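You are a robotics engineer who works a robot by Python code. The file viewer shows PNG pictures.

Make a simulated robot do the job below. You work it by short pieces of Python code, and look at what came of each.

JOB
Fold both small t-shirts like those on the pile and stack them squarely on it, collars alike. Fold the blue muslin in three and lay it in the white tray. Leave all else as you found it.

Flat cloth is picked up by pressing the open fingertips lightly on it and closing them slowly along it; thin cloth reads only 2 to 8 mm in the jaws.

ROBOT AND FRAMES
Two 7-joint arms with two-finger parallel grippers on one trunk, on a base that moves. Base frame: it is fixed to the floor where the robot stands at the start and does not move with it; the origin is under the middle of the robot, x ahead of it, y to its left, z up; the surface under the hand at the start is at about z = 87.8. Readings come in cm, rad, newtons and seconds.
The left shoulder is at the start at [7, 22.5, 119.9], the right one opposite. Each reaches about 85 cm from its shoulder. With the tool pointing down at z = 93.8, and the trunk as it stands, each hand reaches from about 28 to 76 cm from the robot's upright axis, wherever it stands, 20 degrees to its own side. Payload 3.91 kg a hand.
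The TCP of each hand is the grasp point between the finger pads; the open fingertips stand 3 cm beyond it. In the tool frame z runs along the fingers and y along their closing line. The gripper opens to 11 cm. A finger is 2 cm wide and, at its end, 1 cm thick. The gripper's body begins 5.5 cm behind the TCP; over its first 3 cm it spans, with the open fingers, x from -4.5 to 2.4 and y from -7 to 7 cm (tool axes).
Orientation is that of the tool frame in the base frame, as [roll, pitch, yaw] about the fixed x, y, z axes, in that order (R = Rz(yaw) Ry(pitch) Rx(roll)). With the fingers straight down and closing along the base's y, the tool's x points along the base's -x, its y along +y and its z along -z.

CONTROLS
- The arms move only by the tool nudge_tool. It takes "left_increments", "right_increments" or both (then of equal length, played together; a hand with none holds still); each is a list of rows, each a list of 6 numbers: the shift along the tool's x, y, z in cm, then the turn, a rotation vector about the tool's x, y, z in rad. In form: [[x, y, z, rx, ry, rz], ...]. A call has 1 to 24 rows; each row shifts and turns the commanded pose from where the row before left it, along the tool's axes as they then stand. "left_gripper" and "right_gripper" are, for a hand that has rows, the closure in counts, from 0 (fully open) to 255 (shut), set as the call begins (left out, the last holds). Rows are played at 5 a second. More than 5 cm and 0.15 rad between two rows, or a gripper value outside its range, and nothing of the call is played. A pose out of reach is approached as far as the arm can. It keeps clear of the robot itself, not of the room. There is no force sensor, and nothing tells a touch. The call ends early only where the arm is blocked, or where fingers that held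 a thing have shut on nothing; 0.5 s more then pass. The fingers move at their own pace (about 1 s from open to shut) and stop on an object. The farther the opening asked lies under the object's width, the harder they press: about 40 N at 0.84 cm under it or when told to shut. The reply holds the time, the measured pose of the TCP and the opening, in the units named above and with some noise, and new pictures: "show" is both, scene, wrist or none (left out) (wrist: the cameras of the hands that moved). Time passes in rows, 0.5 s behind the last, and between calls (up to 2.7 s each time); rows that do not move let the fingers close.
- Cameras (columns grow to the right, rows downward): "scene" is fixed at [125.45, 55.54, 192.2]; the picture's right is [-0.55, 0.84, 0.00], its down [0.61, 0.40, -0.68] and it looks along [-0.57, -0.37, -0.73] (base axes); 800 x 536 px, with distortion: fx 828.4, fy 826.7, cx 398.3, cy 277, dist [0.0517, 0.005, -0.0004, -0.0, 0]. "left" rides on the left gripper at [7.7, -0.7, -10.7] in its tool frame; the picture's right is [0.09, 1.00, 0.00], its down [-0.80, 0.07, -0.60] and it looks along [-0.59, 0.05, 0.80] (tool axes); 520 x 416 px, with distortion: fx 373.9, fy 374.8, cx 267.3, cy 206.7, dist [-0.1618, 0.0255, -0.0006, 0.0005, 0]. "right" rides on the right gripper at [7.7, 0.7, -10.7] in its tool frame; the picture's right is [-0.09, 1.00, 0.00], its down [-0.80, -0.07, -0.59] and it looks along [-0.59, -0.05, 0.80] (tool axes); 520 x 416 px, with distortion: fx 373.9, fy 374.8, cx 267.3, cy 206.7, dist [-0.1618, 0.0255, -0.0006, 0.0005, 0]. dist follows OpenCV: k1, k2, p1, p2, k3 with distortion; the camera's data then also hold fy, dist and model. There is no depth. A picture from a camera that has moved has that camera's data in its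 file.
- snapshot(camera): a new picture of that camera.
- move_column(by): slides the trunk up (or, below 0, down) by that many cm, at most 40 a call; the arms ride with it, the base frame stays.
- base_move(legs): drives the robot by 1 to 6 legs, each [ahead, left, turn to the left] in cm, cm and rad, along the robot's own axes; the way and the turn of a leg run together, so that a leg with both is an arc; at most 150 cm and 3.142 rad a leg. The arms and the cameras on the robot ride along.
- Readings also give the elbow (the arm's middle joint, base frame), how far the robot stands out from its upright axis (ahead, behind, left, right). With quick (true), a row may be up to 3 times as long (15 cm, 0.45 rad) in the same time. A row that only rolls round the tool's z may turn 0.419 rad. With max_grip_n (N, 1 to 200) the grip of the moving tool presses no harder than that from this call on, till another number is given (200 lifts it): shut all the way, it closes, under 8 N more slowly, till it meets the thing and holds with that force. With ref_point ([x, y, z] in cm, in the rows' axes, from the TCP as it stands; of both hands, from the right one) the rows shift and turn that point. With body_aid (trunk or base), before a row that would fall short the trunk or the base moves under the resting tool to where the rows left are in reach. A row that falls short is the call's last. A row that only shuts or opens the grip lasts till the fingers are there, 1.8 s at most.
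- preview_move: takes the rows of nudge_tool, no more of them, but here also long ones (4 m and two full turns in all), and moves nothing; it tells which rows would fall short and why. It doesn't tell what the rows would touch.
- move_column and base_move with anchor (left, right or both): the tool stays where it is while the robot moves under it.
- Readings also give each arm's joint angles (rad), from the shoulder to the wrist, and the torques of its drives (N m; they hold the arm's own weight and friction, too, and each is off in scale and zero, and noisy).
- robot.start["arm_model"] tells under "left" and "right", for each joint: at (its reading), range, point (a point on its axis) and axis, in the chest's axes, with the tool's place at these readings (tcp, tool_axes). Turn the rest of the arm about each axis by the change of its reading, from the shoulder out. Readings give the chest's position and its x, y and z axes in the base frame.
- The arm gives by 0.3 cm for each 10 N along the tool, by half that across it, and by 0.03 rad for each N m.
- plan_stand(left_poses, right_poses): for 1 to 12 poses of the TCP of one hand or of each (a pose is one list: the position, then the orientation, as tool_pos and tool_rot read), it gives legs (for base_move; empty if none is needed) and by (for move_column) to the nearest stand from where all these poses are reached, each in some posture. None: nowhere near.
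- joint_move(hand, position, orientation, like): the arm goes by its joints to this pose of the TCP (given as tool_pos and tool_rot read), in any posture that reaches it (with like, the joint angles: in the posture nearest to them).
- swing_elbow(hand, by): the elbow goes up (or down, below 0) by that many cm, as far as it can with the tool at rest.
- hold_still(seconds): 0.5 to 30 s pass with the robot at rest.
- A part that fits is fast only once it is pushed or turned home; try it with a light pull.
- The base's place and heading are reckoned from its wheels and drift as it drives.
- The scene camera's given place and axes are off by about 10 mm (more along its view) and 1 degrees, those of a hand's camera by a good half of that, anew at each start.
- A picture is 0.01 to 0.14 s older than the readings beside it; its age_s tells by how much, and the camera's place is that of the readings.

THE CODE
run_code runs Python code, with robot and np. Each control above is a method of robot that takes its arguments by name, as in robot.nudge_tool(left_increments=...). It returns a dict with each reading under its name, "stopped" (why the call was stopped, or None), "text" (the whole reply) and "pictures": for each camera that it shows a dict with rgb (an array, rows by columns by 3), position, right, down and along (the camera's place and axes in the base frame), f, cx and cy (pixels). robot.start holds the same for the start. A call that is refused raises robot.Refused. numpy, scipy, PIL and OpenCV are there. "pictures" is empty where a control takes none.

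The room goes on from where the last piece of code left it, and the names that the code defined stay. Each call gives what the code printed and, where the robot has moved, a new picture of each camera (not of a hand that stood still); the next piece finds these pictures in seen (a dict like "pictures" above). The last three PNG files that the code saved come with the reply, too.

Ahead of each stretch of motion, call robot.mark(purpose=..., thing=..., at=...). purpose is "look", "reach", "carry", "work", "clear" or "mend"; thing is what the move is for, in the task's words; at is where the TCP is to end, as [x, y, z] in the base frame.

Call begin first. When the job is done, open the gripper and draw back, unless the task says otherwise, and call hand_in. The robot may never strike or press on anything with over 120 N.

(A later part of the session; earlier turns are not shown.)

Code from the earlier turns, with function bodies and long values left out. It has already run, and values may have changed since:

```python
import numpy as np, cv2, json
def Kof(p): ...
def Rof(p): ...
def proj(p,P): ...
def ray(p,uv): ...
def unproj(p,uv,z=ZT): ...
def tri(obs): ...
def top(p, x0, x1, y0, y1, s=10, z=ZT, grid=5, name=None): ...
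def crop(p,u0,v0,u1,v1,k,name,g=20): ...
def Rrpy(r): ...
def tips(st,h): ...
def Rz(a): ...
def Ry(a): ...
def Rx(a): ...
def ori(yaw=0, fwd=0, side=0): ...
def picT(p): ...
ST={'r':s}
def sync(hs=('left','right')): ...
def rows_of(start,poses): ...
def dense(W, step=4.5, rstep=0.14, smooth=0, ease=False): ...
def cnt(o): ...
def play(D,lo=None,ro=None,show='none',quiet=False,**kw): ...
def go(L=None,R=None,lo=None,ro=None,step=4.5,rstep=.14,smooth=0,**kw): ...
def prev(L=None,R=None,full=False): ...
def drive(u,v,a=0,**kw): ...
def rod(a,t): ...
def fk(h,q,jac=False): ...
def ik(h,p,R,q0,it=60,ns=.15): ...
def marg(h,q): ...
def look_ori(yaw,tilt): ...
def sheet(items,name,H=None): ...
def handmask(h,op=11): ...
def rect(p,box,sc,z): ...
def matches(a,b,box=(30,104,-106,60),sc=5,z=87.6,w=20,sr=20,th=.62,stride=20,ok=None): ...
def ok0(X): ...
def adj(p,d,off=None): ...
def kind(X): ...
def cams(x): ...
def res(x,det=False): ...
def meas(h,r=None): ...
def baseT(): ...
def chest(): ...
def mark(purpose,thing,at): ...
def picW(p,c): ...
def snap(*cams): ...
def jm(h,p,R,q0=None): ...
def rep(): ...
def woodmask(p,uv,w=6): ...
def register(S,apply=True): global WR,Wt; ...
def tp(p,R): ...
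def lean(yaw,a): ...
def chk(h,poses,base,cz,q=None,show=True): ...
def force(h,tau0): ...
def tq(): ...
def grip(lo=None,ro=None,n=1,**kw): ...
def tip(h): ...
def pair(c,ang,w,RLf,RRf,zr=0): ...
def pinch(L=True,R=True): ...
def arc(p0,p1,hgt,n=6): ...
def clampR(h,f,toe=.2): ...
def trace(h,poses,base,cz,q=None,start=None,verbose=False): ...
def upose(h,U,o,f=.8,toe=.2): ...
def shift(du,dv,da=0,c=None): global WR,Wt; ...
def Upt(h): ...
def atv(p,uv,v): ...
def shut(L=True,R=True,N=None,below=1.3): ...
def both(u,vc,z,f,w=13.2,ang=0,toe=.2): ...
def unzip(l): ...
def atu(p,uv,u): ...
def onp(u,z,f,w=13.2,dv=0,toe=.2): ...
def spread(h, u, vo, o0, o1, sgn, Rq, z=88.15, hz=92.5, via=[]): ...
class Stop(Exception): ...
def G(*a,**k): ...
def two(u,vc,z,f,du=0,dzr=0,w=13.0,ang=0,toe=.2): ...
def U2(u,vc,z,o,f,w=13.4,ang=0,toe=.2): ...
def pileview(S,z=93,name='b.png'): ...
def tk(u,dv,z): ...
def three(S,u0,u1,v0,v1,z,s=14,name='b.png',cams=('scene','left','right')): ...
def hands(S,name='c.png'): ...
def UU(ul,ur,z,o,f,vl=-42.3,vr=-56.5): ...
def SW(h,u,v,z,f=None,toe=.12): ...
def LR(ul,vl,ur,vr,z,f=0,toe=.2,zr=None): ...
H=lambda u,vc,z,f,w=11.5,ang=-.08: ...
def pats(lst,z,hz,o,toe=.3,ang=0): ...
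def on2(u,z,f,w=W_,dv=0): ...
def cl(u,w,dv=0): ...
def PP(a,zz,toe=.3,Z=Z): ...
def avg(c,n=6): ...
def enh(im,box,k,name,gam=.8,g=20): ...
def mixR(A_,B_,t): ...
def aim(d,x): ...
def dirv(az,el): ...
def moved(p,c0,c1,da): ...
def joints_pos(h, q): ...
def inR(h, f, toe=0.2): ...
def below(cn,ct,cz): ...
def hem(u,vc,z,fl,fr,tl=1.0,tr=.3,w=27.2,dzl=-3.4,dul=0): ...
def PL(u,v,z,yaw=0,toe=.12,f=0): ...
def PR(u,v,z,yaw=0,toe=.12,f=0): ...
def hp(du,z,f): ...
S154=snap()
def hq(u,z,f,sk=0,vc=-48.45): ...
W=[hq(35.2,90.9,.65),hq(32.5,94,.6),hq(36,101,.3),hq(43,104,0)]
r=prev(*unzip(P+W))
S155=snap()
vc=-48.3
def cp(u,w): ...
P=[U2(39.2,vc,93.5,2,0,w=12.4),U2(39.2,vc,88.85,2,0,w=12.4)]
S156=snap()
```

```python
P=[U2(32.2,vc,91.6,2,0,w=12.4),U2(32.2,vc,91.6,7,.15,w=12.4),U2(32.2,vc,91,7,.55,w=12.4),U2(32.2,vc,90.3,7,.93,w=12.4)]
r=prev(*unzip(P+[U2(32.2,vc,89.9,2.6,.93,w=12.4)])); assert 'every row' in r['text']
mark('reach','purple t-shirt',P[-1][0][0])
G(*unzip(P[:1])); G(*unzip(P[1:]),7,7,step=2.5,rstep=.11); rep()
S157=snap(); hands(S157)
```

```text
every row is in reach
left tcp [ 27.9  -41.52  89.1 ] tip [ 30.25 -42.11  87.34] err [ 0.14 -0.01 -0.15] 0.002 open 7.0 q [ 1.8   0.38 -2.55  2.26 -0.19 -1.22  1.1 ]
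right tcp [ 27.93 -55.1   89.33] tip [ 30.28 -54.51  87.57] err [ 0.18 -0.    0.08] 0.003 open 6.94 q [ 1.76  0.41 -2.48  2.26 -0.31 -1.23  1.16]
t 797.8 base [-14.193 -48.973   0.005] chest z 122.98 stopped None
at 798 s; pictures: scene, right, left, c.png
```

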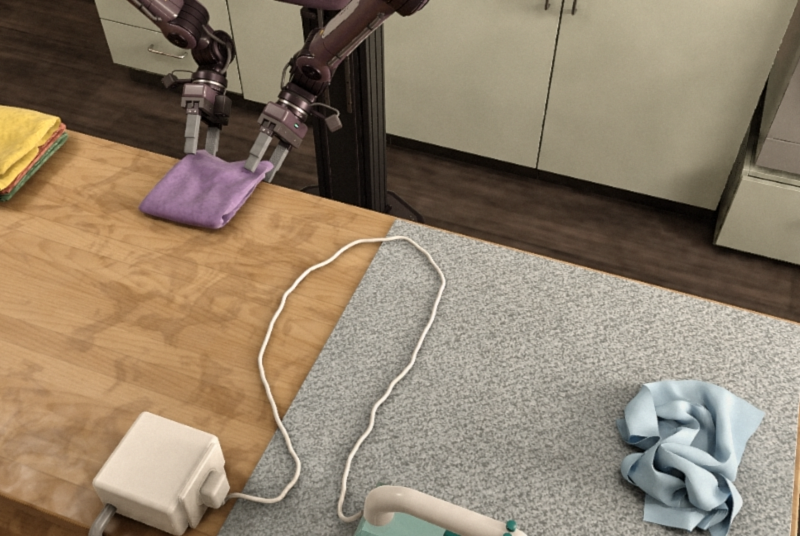

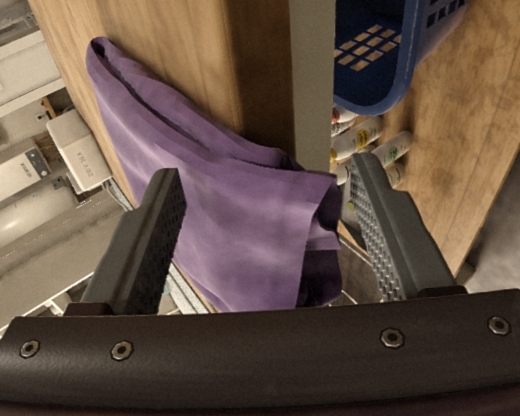

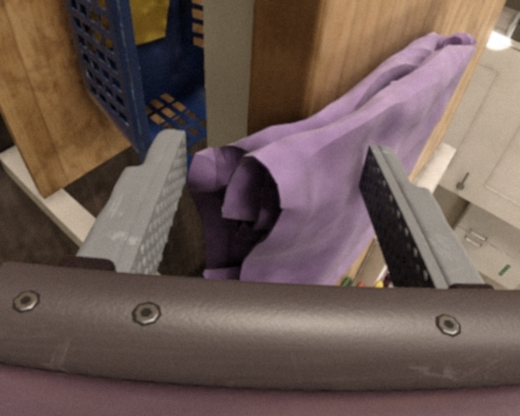

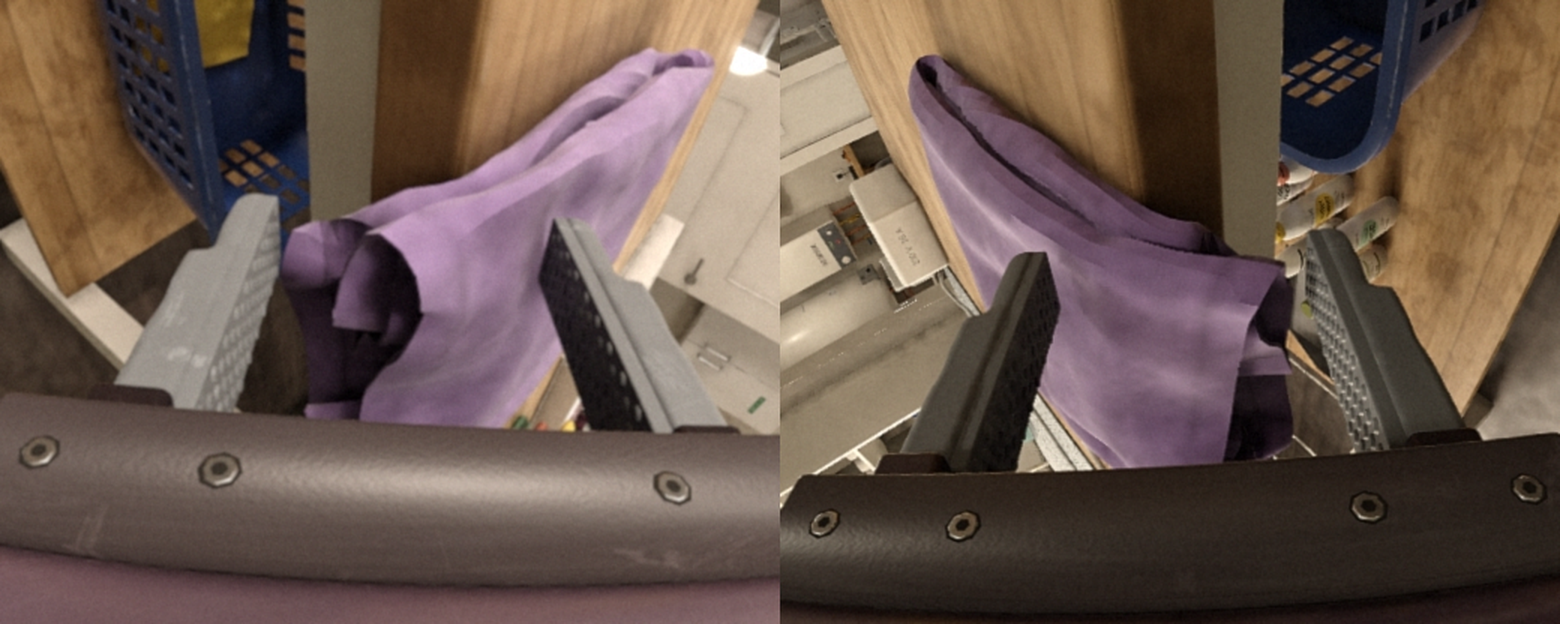

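```python
e1=unproj(S157['left'],(320,15),87.8)[0]; e2=unproj(S157['right'],(228,20),87.8)[0]; print(e1,e2)
Ue=min(32.25,min(e1[0],e2[0])+.8); print(Ue)
a=U2(Ue,vc,89.9,2.6,.93,w=12.4)
G(*unzip([a]),2.6,2.6,step=.9)
shut(N=25,below=.1)
S158=snap(); hands(S158)
```

```text
[ 31.0498334  -36.42712987  87.8       ] [ 30.70054513 -61.11901778  87.8       ]
31.500545133901372
left tcp [ 28.53 -41.49  90.59] tip [ 30.91 -42.08  88.85] err [ 0.17  0.01 -0.03] 0.009 open 0.71 q [ 1.81  0.44 -2.5   2.27 -0.24 -1.2   1.09]
right tcp [ 28.55 -55.12  90.65] tip [ 30.9  -54.52  88.89] err [ 0.18 -0.02  0.03] 0.001 open 0.78 q [ 1.78  0.46 -2.44  2.27 -0.35 -1.21  1.14]
t 801.3 base [-14.193 -48.973   0.005] chest z 122.98 stopped None
at 801 s; pictures: scene, right, left, c.png
```

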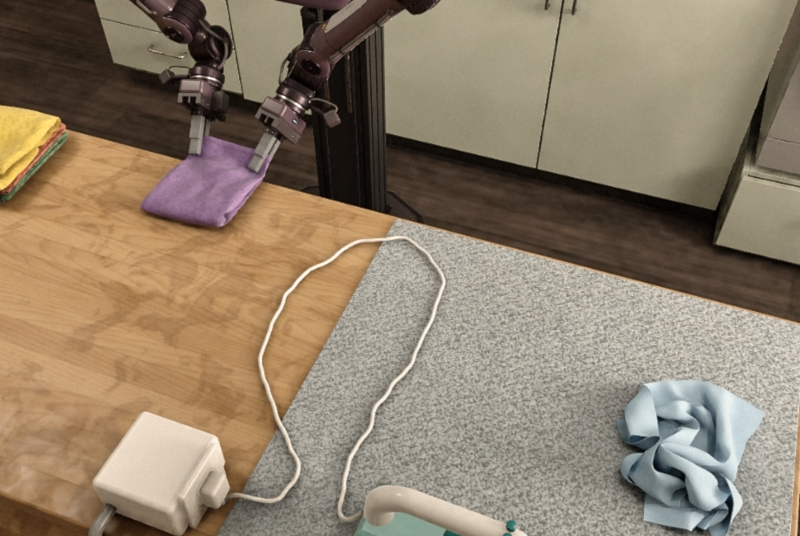

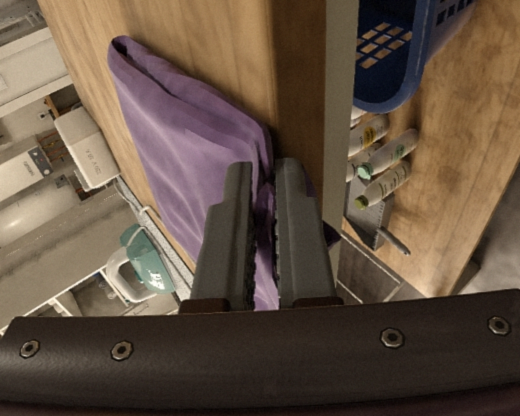

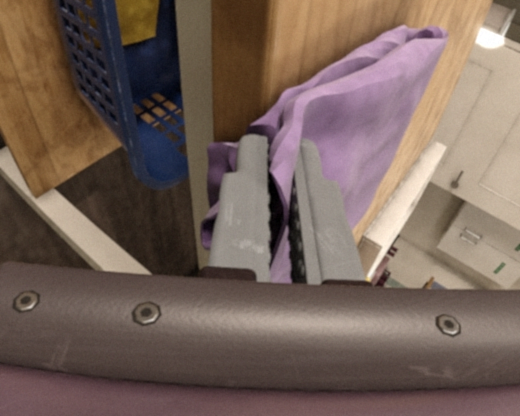

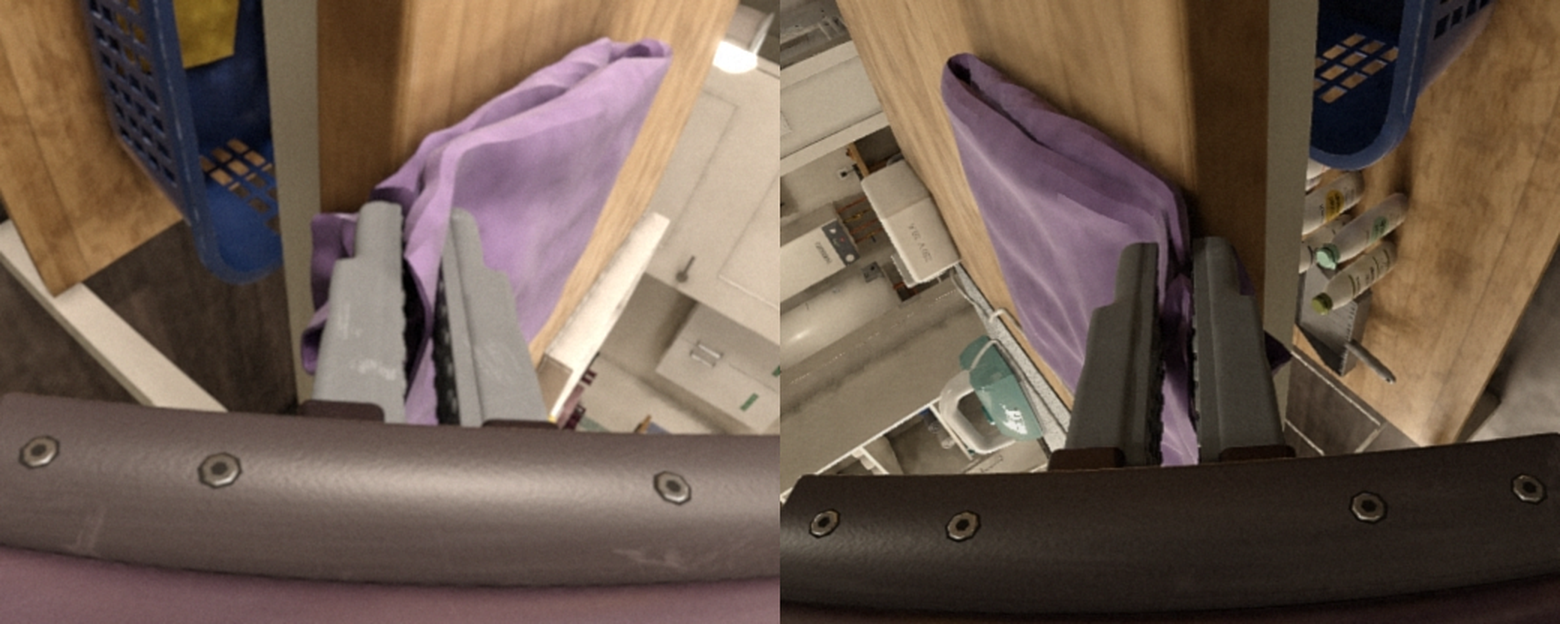

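```python
P=[both(31.2,vc,91.5,.88,12.4),both(33.5,vc,96.5,.75,12.4)]
mark('carry','purple t-shirt',(40,-42,114))
G(*unzip(P),step=2,smooth=1); rep()
S159=snap(); hands(S159); enh(S159['scene']['rgb'],(110,80,330,250),5,'a.png')
```

```text
left tcp [ 31.65 -41.51  98.56] tip [ 33.66 -42.09  96.41] err [ 0.15 -0.   -0.09] 0.005 open 0.71 q [ 1.79  0.69 -1.94  2.29 -1.   -0.75  1.37]
right tcp [ 31.73 -55.1   98.7 ] tip [ 33.74 -54.51  96.55] err [ 0.23 -0.    0.05] 0.005 open 0.75 q [ 1.74  0.69 -1.88  2.28 -1.07 -0.77  1.39]
t 802.9 base [-14.193 -48.973   0.005] chest z 122.94 stopped None
at 803 s; pictures: scene, right, left, c.png, a.png
```

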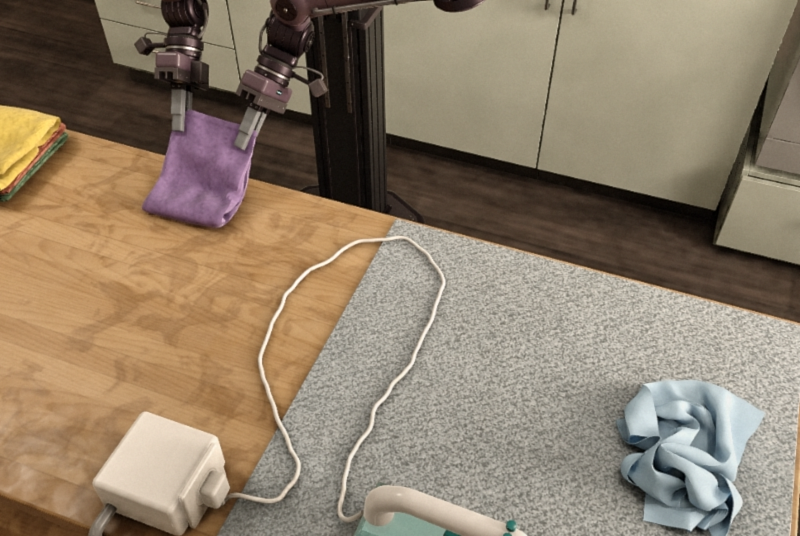

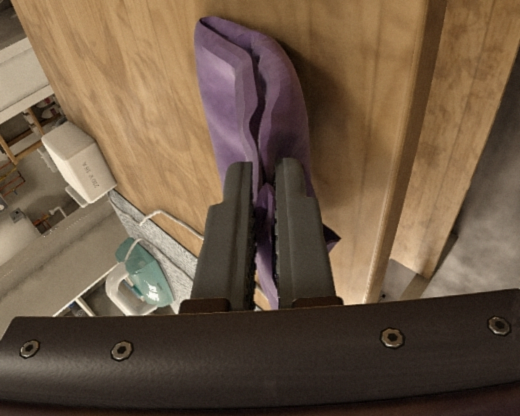

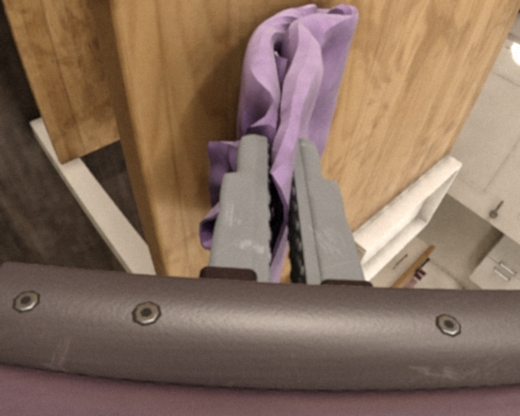

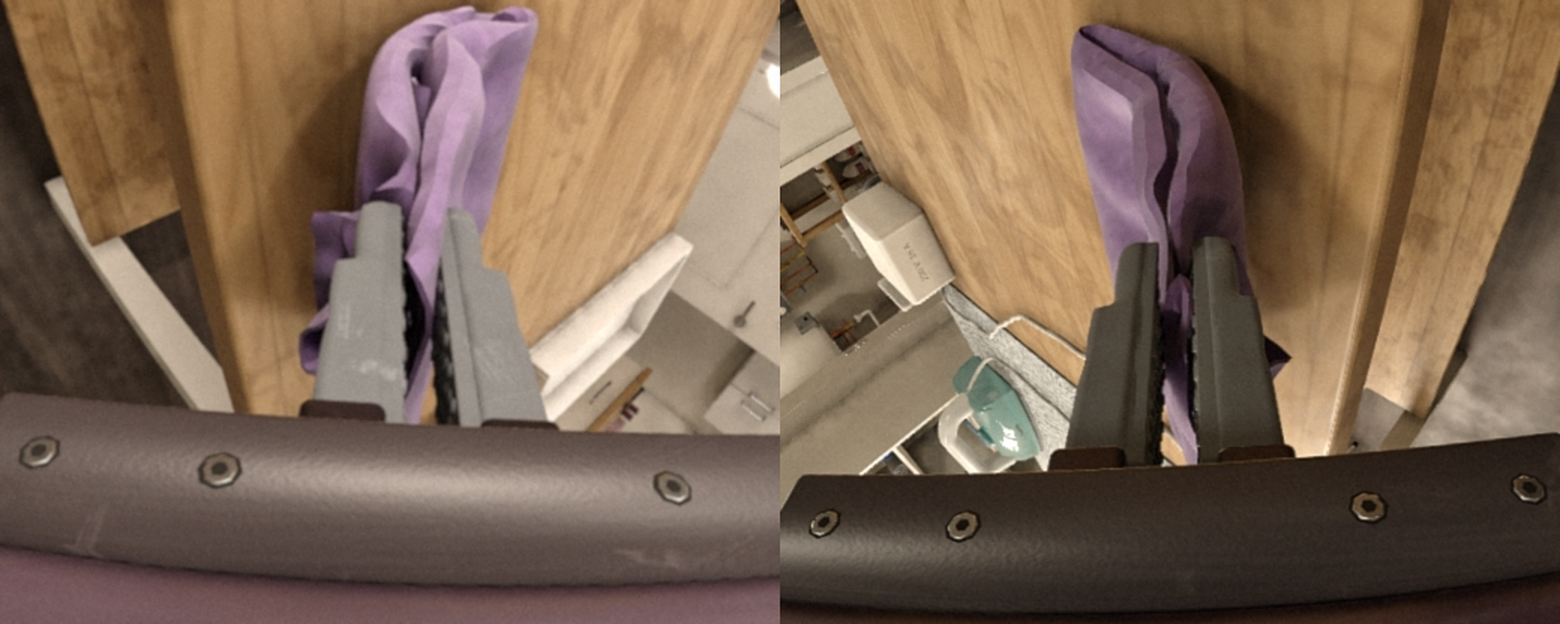

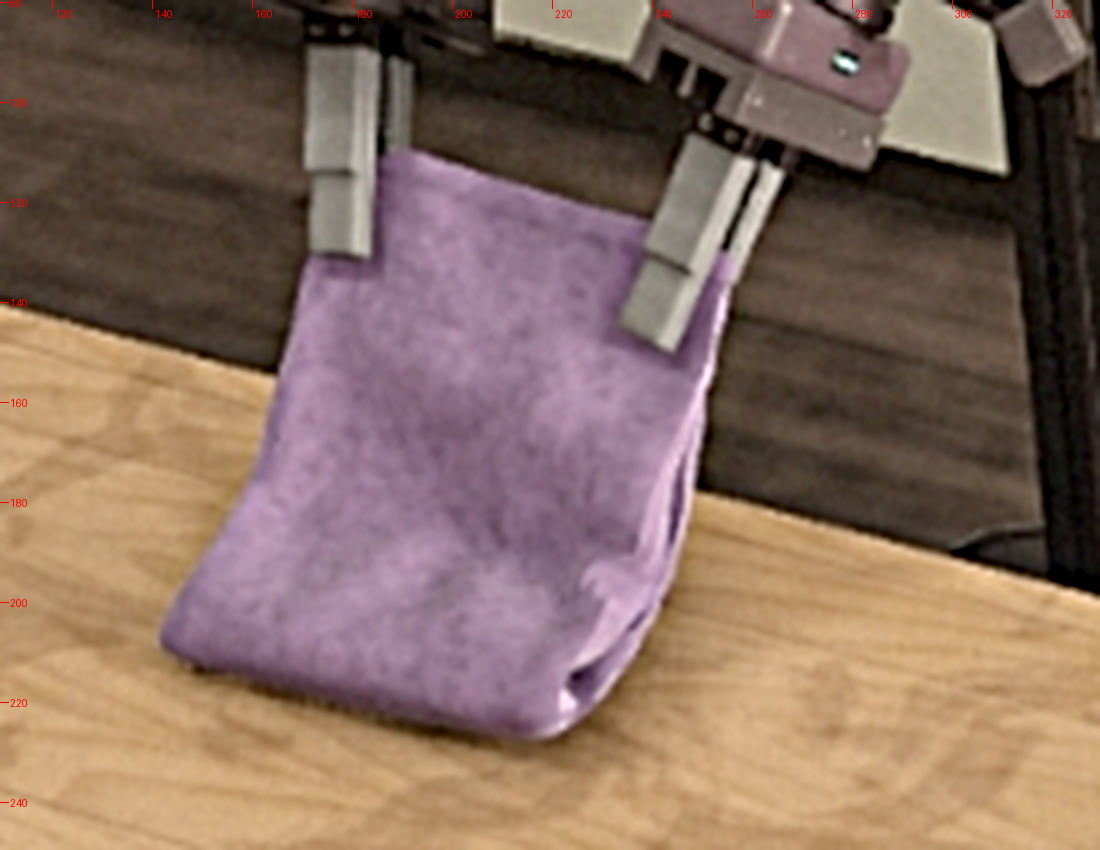

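```python
P=[both(37,vc,103,.5,12.4),both(35,vc,109,.25,12.4),both(23.5,vc,112,0,12.4)]
r=prev(*unzip(P)); assert 'every row' in r['text']
mark('carry','purple t-shirt',(44,-82,119))
G(*unzip(P),step=3.2,smooth=1)
ST['r']=robot.move_column(by=6); sync()
drive(7.3,-93.3,.1)
S160=snap(); register(S160); hands(S160); pileview(S160,93); crop(S160['scene'],0,0,200,220,4,'a.png')
```

```text
every row is in reach
left tcp [ 43.65 -81.92 120.81] tip [ 43.7  -82.52 117.87] err [0. 0. 0.] 0.0 open 0.68 q [ 2.33  0.66 -1.78  2.11 -1.25  0.66  1.55]
right tcp [ 44.81 -95.42 121.01] tip [ 44.76 -94.83 118.07] err [0. 0. 0.] 0.0 open 0.68 q [ 2.37  0.65 -1.82  2.11 -1.22  0.68  1.58]
t 811.1 base [  6.582 -92.376   0.086] chest z 128.93 stopped None
register: n 15 of 15 at [ 72. -78.] spread [ 8. 10.] shift [ 0.46 -0.72] turn -0.0065
at 811 s; pictures: scene, right, left, b3.png, b.png, a.png
```

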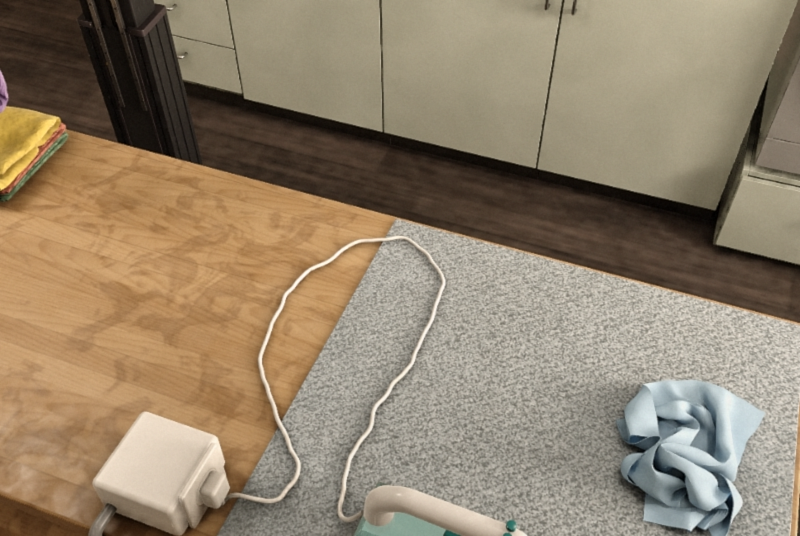

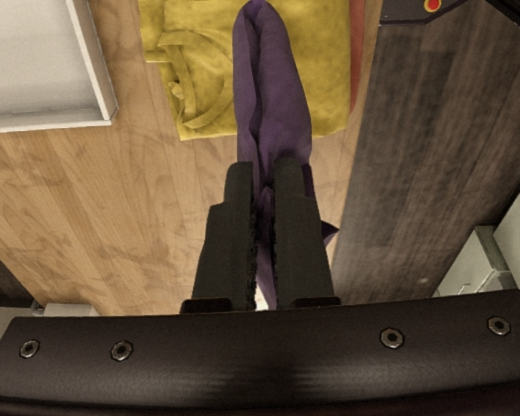

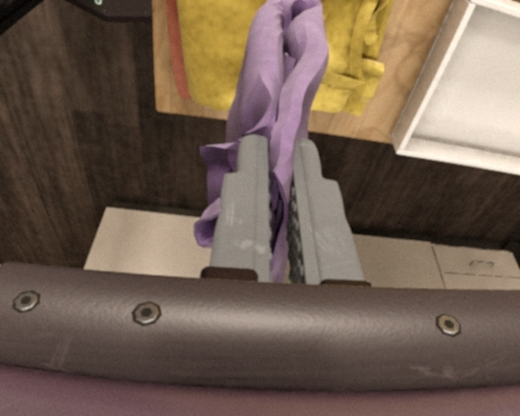

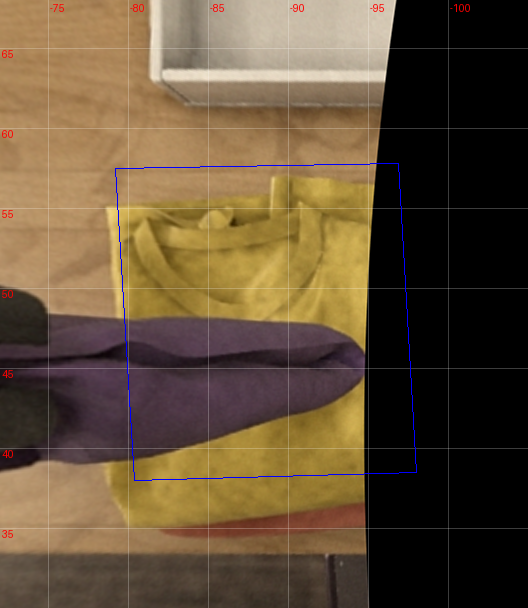

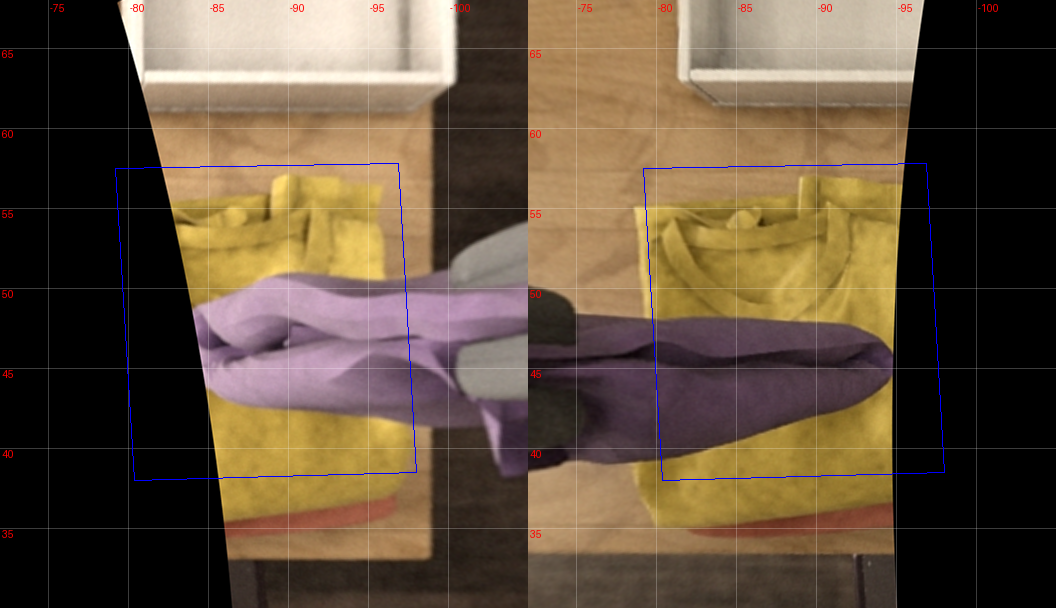

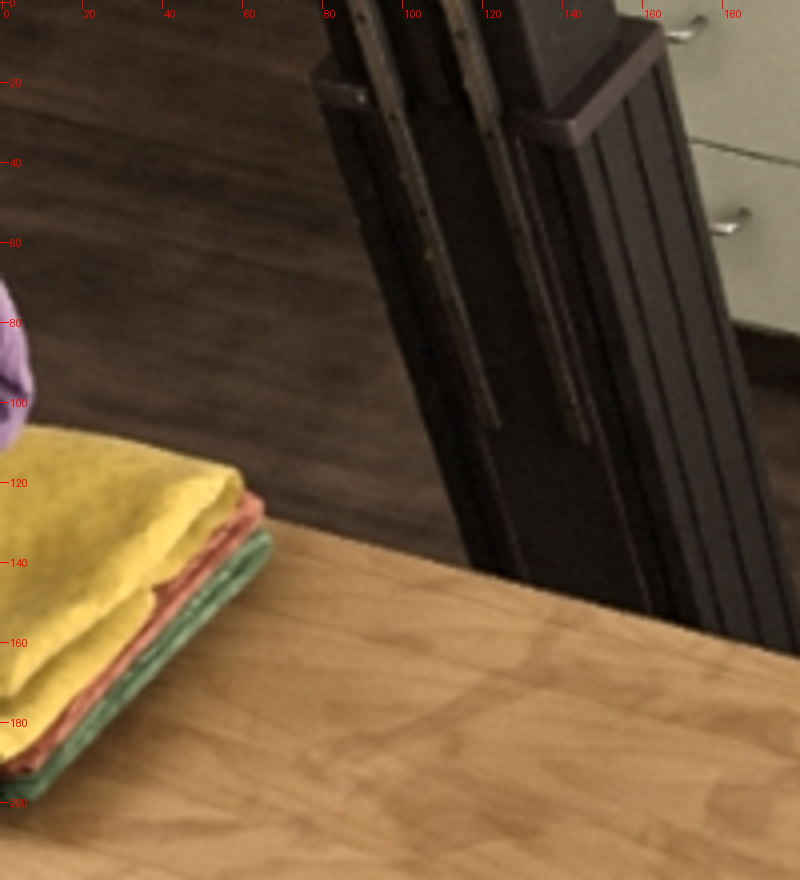

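```python
o2=lambda u,z,f: on2(u,z,f,w=12.4,dv=.15)
P1=[o2(38,115,0),o2(36.9,111.6,-.1),o2(37.2,110.3,-.15),o2(39.6,109,-.28)]
P2=[o2(43.8,105.8,-.5),o2(47.8,101.4,-.65),o2(50.3,97.5,-.76),o2(51.3,95.6,-.78)]
r=prev(*unzip(P1+P2)); assert 'every row' in r['text']
mark('carry','purple t-shirt',P2[-1][0][0])
G(*unzip(P1),step=2.2,smooth=1); rep()
S161=snap(); hands(S161); crop(S161['scene'],0,40,120,220,5,'a.png')
```

```text
every row is in reach
left tcp [ 39.83 -81.7  111.77] tip [ 39.09 -82.38 108.94] err [ 0.13  0.08 -0.06] 0.003 open 0.65 q [ 2.12  0.7  -1.88  2.17 -1.17  0.65  1.59]
right tcp [ 41.3  -95.29 111.83] tip [ 40.43 -94.78 109.  ] err [0.18 0.01 0.  ] 0.002 open 0.68 q [ 2.14  0.61 -1.9   2.12 -1.11  0.67  1.61]
t 814.0 base [  6.953 -92.684   0.079] chest z 128.86 stopped None
at 814 s; pictures: scene, right, left, c.png, a.png
```

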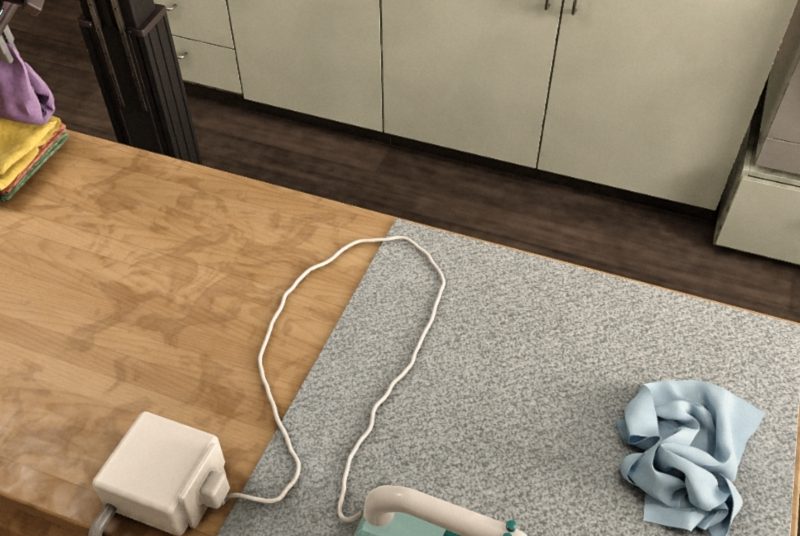

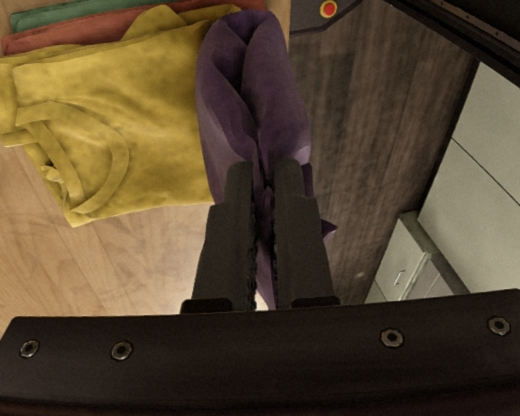

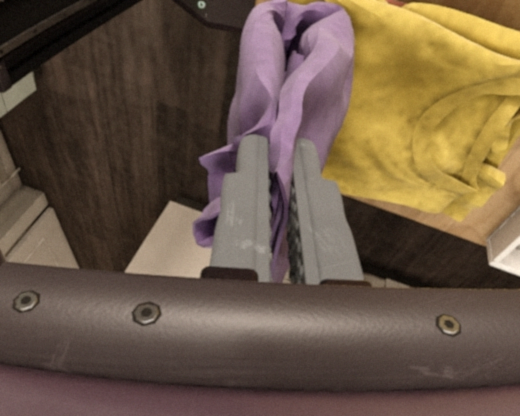

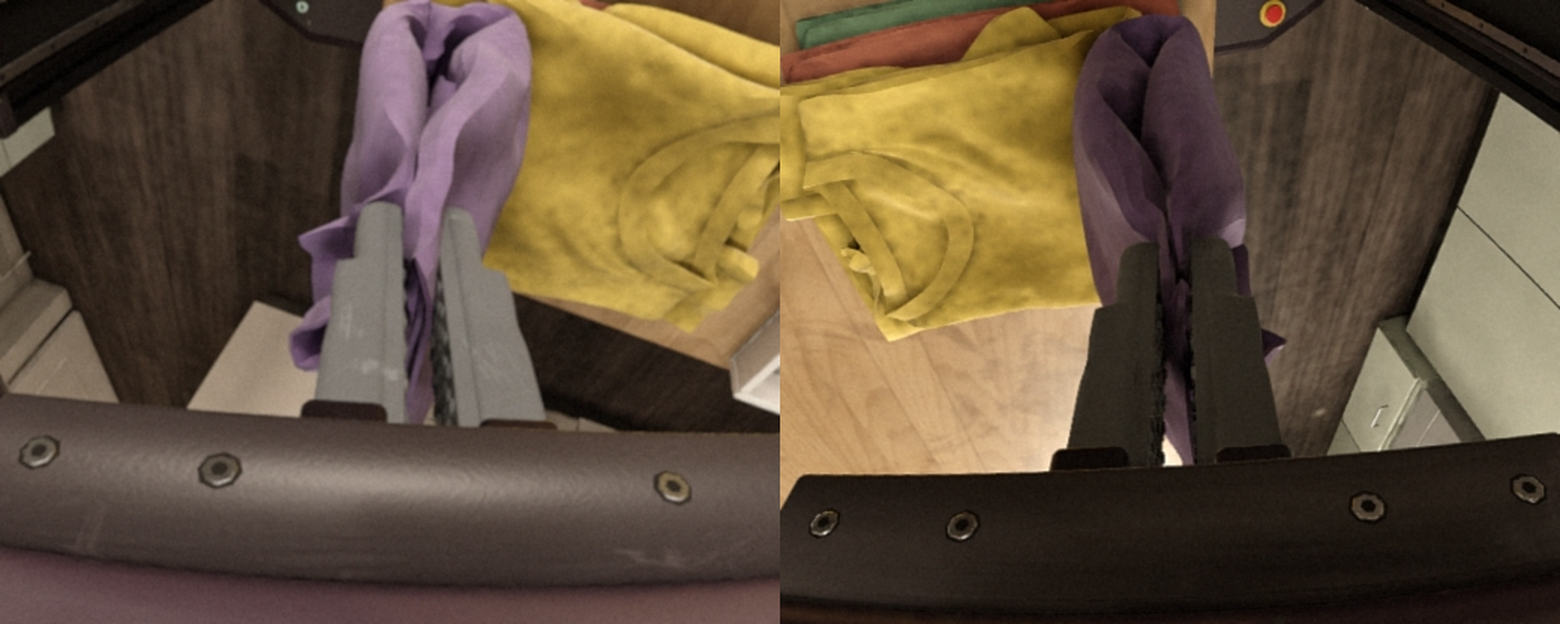

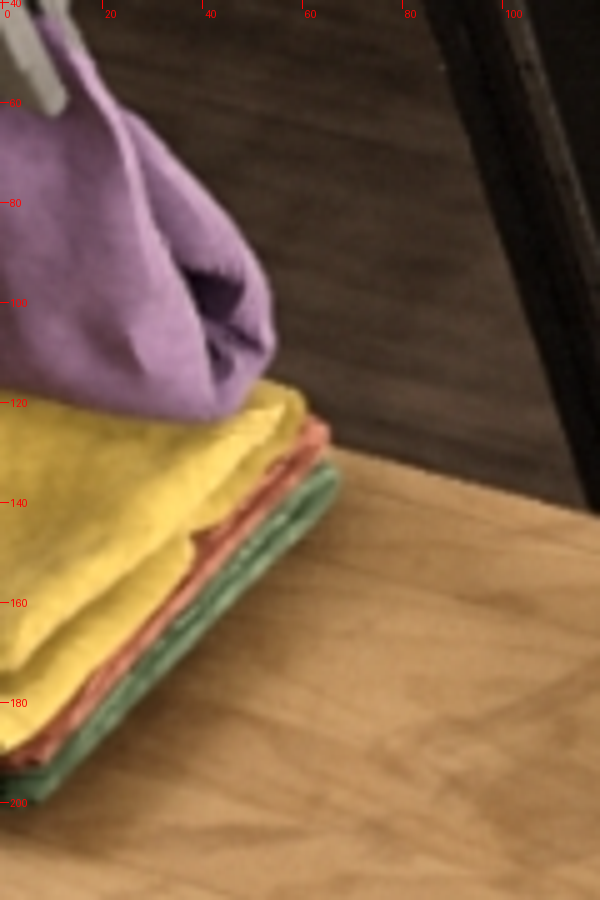

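```python
G(*unzip(P2),step=2.2,smooth=1); rep()
S162=snap(); hands(S162); crop(S162['scene'],0,40,120,220,5,'a.png')
```

```text
left tcp [ 52.83 -80.36  97.68] tip [ 50.84 -81.18  95.59] err [ 0.18  0.06 -0.01] 0.006 open 0.65 q [ 1.74  0.02 -2.5   1.01 -1.18  1.37  0.92]
right tcp [ 54.21 -93.83  97.71] tip [ 52.1  -93.44  95.61] err [0.14 0.11 0.02] 0.008 open 0.68 q [ 1.73 -0.08 -2.52  0.96 -1.14  1.42  0.95]
t 817.7 base [  6.953 -92.684   0.079] chest z 128.93 stopped None
at 819 s; pictures: scene, right, left, c.png, a.png
```

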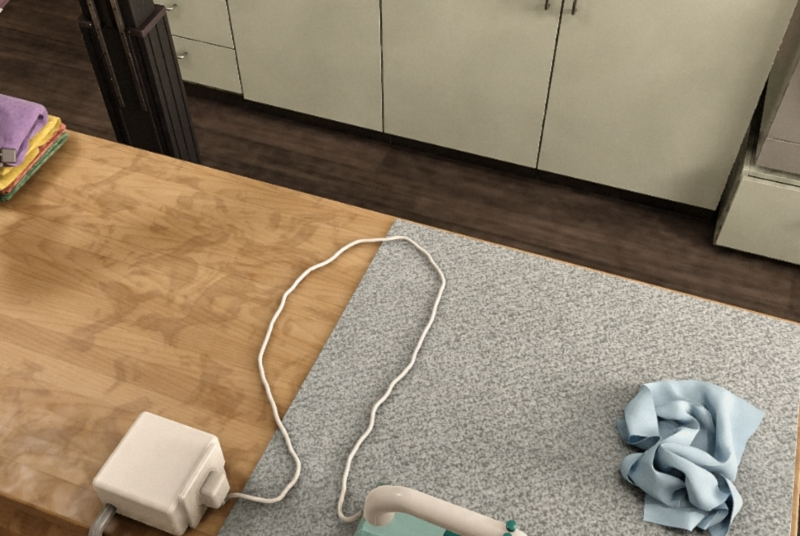

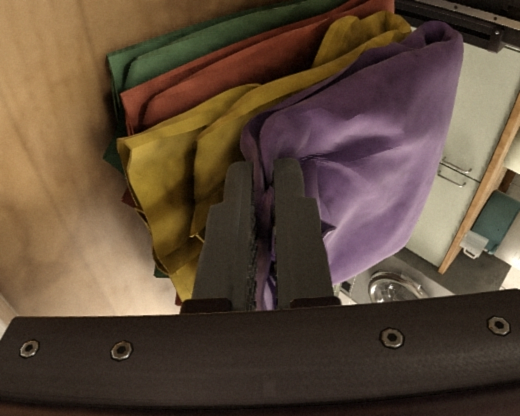

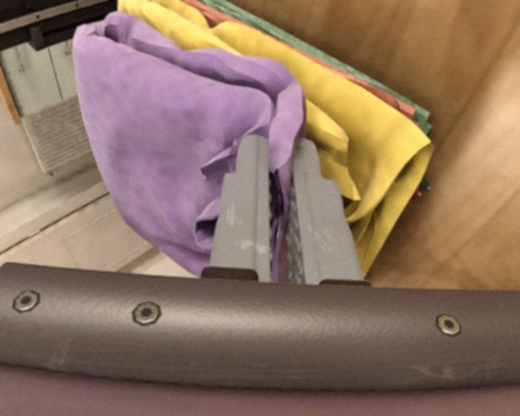

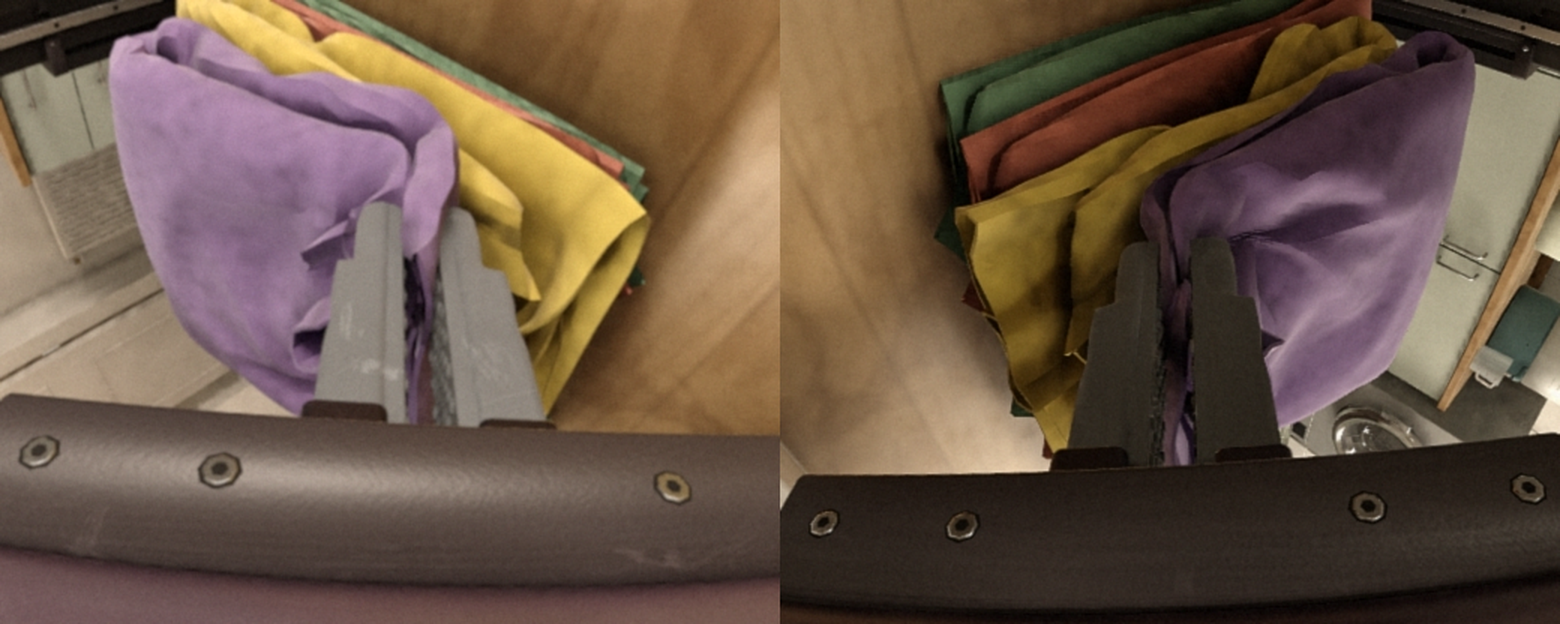

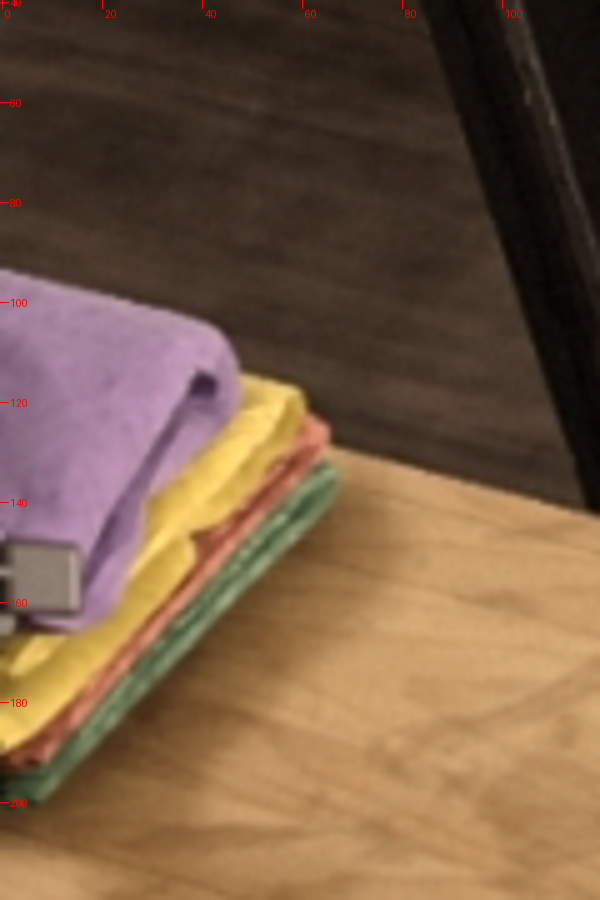

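```python
for n,a,b in[('purple NL',(84,33),(45,112)),('purple hole',(113,28),(40,116)),('yellow NL',(120,5),(59,119))]:
    X,e=tri([(S162['left'],a),(S162['scene'],b)]);print(n,X.round(1),np.round(e,2))
print(unproj(S162['right'],(460,35),95.8).round(1),unproj(S162['right'],(408,28),93.2).round(1),unproj(S162['left'],(76,40),96).round(1))
```

```text
purple NL [ 38.3 -80.6  97.2] [0.36 0.36]
purple hole [ 39.1 -80.8  96.2] [0.23 0.23]
yellow NL [ 35.1 -81.3  93.3] [0.38 0.38]
[[ 33.2 -95.5  95.8]] [[ 36.1 -95.9  93.2]] [[ 32.8 -84.2  96. ]]
at 819 s; pictures: none, as the robot has not moved
```

```python
print(atv(S162['right'],(463,40),-96.3),atv(S162['right'],(410,30),-96.6),atv(S162['left'],(76,35),-80.8),atv(S162['scene'],(47.5,116),-80.6))
P=[o2(52.3,99,-.85),o2(48.6,98.6,-.9)]
r=prev(*unzip(P)); assert 'every row' in r['text']
mark('carry','purple t-shirt',P[-1][0][0])
G(*unzip(P[:1]),step=2); G(*unzip(P[1:]),step=1.3); rep()
S163=snap(); hands(S163); crop(S163['scene'],0,40,120,220,5,'a.png')
```

```text
[[ 36.66 -96.3   97.15]] [[ 38.76 -96.6   94.56]] [[ 38.38 -80.8   97.86]] [[ 37.8  -80.6   95.62]]
left hand would fall short: row 1 (row 1: joint 3 at its end (1 is at the shoulder); short by 2.7 cm and 0.052 rad; another posture of the arm reaches the last pose; with body_aid the robot looks for a place from which the rows are in reach)
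right hand would fall short: row 1 (row 1: joint 3 at its end (1 is at the shoulder); short by 3.5 cm and 0.07 rad; the last pose is in reach with the trunk moved by -20.0 cm; with body_aid the robot looks for a place from which the rows are in reach)
Traceback (most recent call last):
  File "code235", line 4, in <module>
    r=prev(*unzip(P)); assert 'every row' in r['text']
                              ^^^^^^^^^^^^^^^^^^^^^^^^
AssertionError
at 822 s; pictures: scene
```

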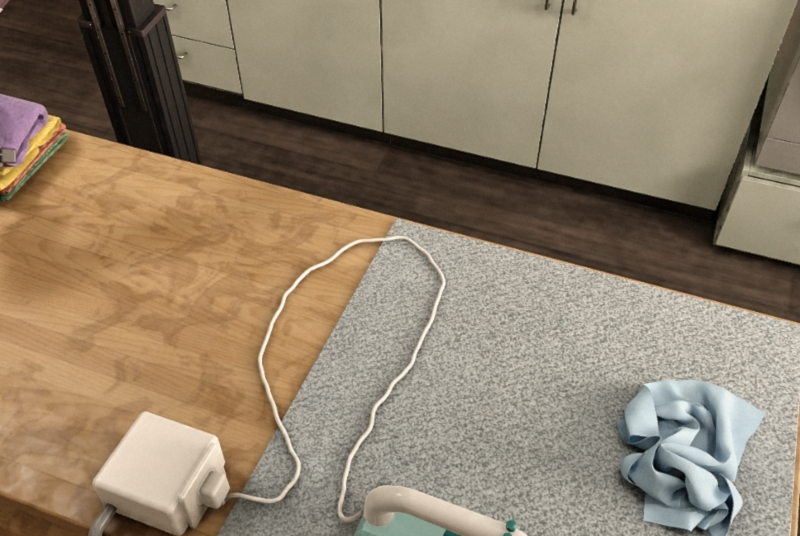

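```python
def o3(u,z,f,sk=0):
    l,r=o2(u,z,f); return (l[0]-[sk/2,0,0],l[1]),(r[0]+[sk/2,0,0],r[1])
P=[o3(51.2,98.8,-.76),o3(48.2,98.4,-.82,1.4)]
r=prev(*unzip(P)); assert 'every row' in r['text']
mark('carry','purple t-shirt',P[-1][0][0])
G(*unzip(P[:1]),step=2); G(*unzip(P[1:]),step=1.3); rep()
S163=snap(); hands(S163); crop(S163['scene'],0,40,120,220,5,'a.png')
```

```text
every row is in reach
left tcp [ 48.99 -80.68 100.37] tip [ 46.92 -81.5   98.36] err [ 0.07  0.06 -0.04] 0.004 open 0.65 q [ 1.8   0.16 -2.33  1.23 -1.28  1.25  0.96]
right tcp [ 51.76 -94.23 100.41] tip [ 49.56 -93.87  98.4 ] err [0.01 0.02 0.  ] 0.003 open 0.68 q [ 1.81 -0.   -2.45  1.12 -1.16  1.39  1.  ]
t 828.4 base [  6.953 -92.684   0.079] chest z 128.94 stopped None
at 829 s; pictures: scene, right, left, c.png, a.png
```

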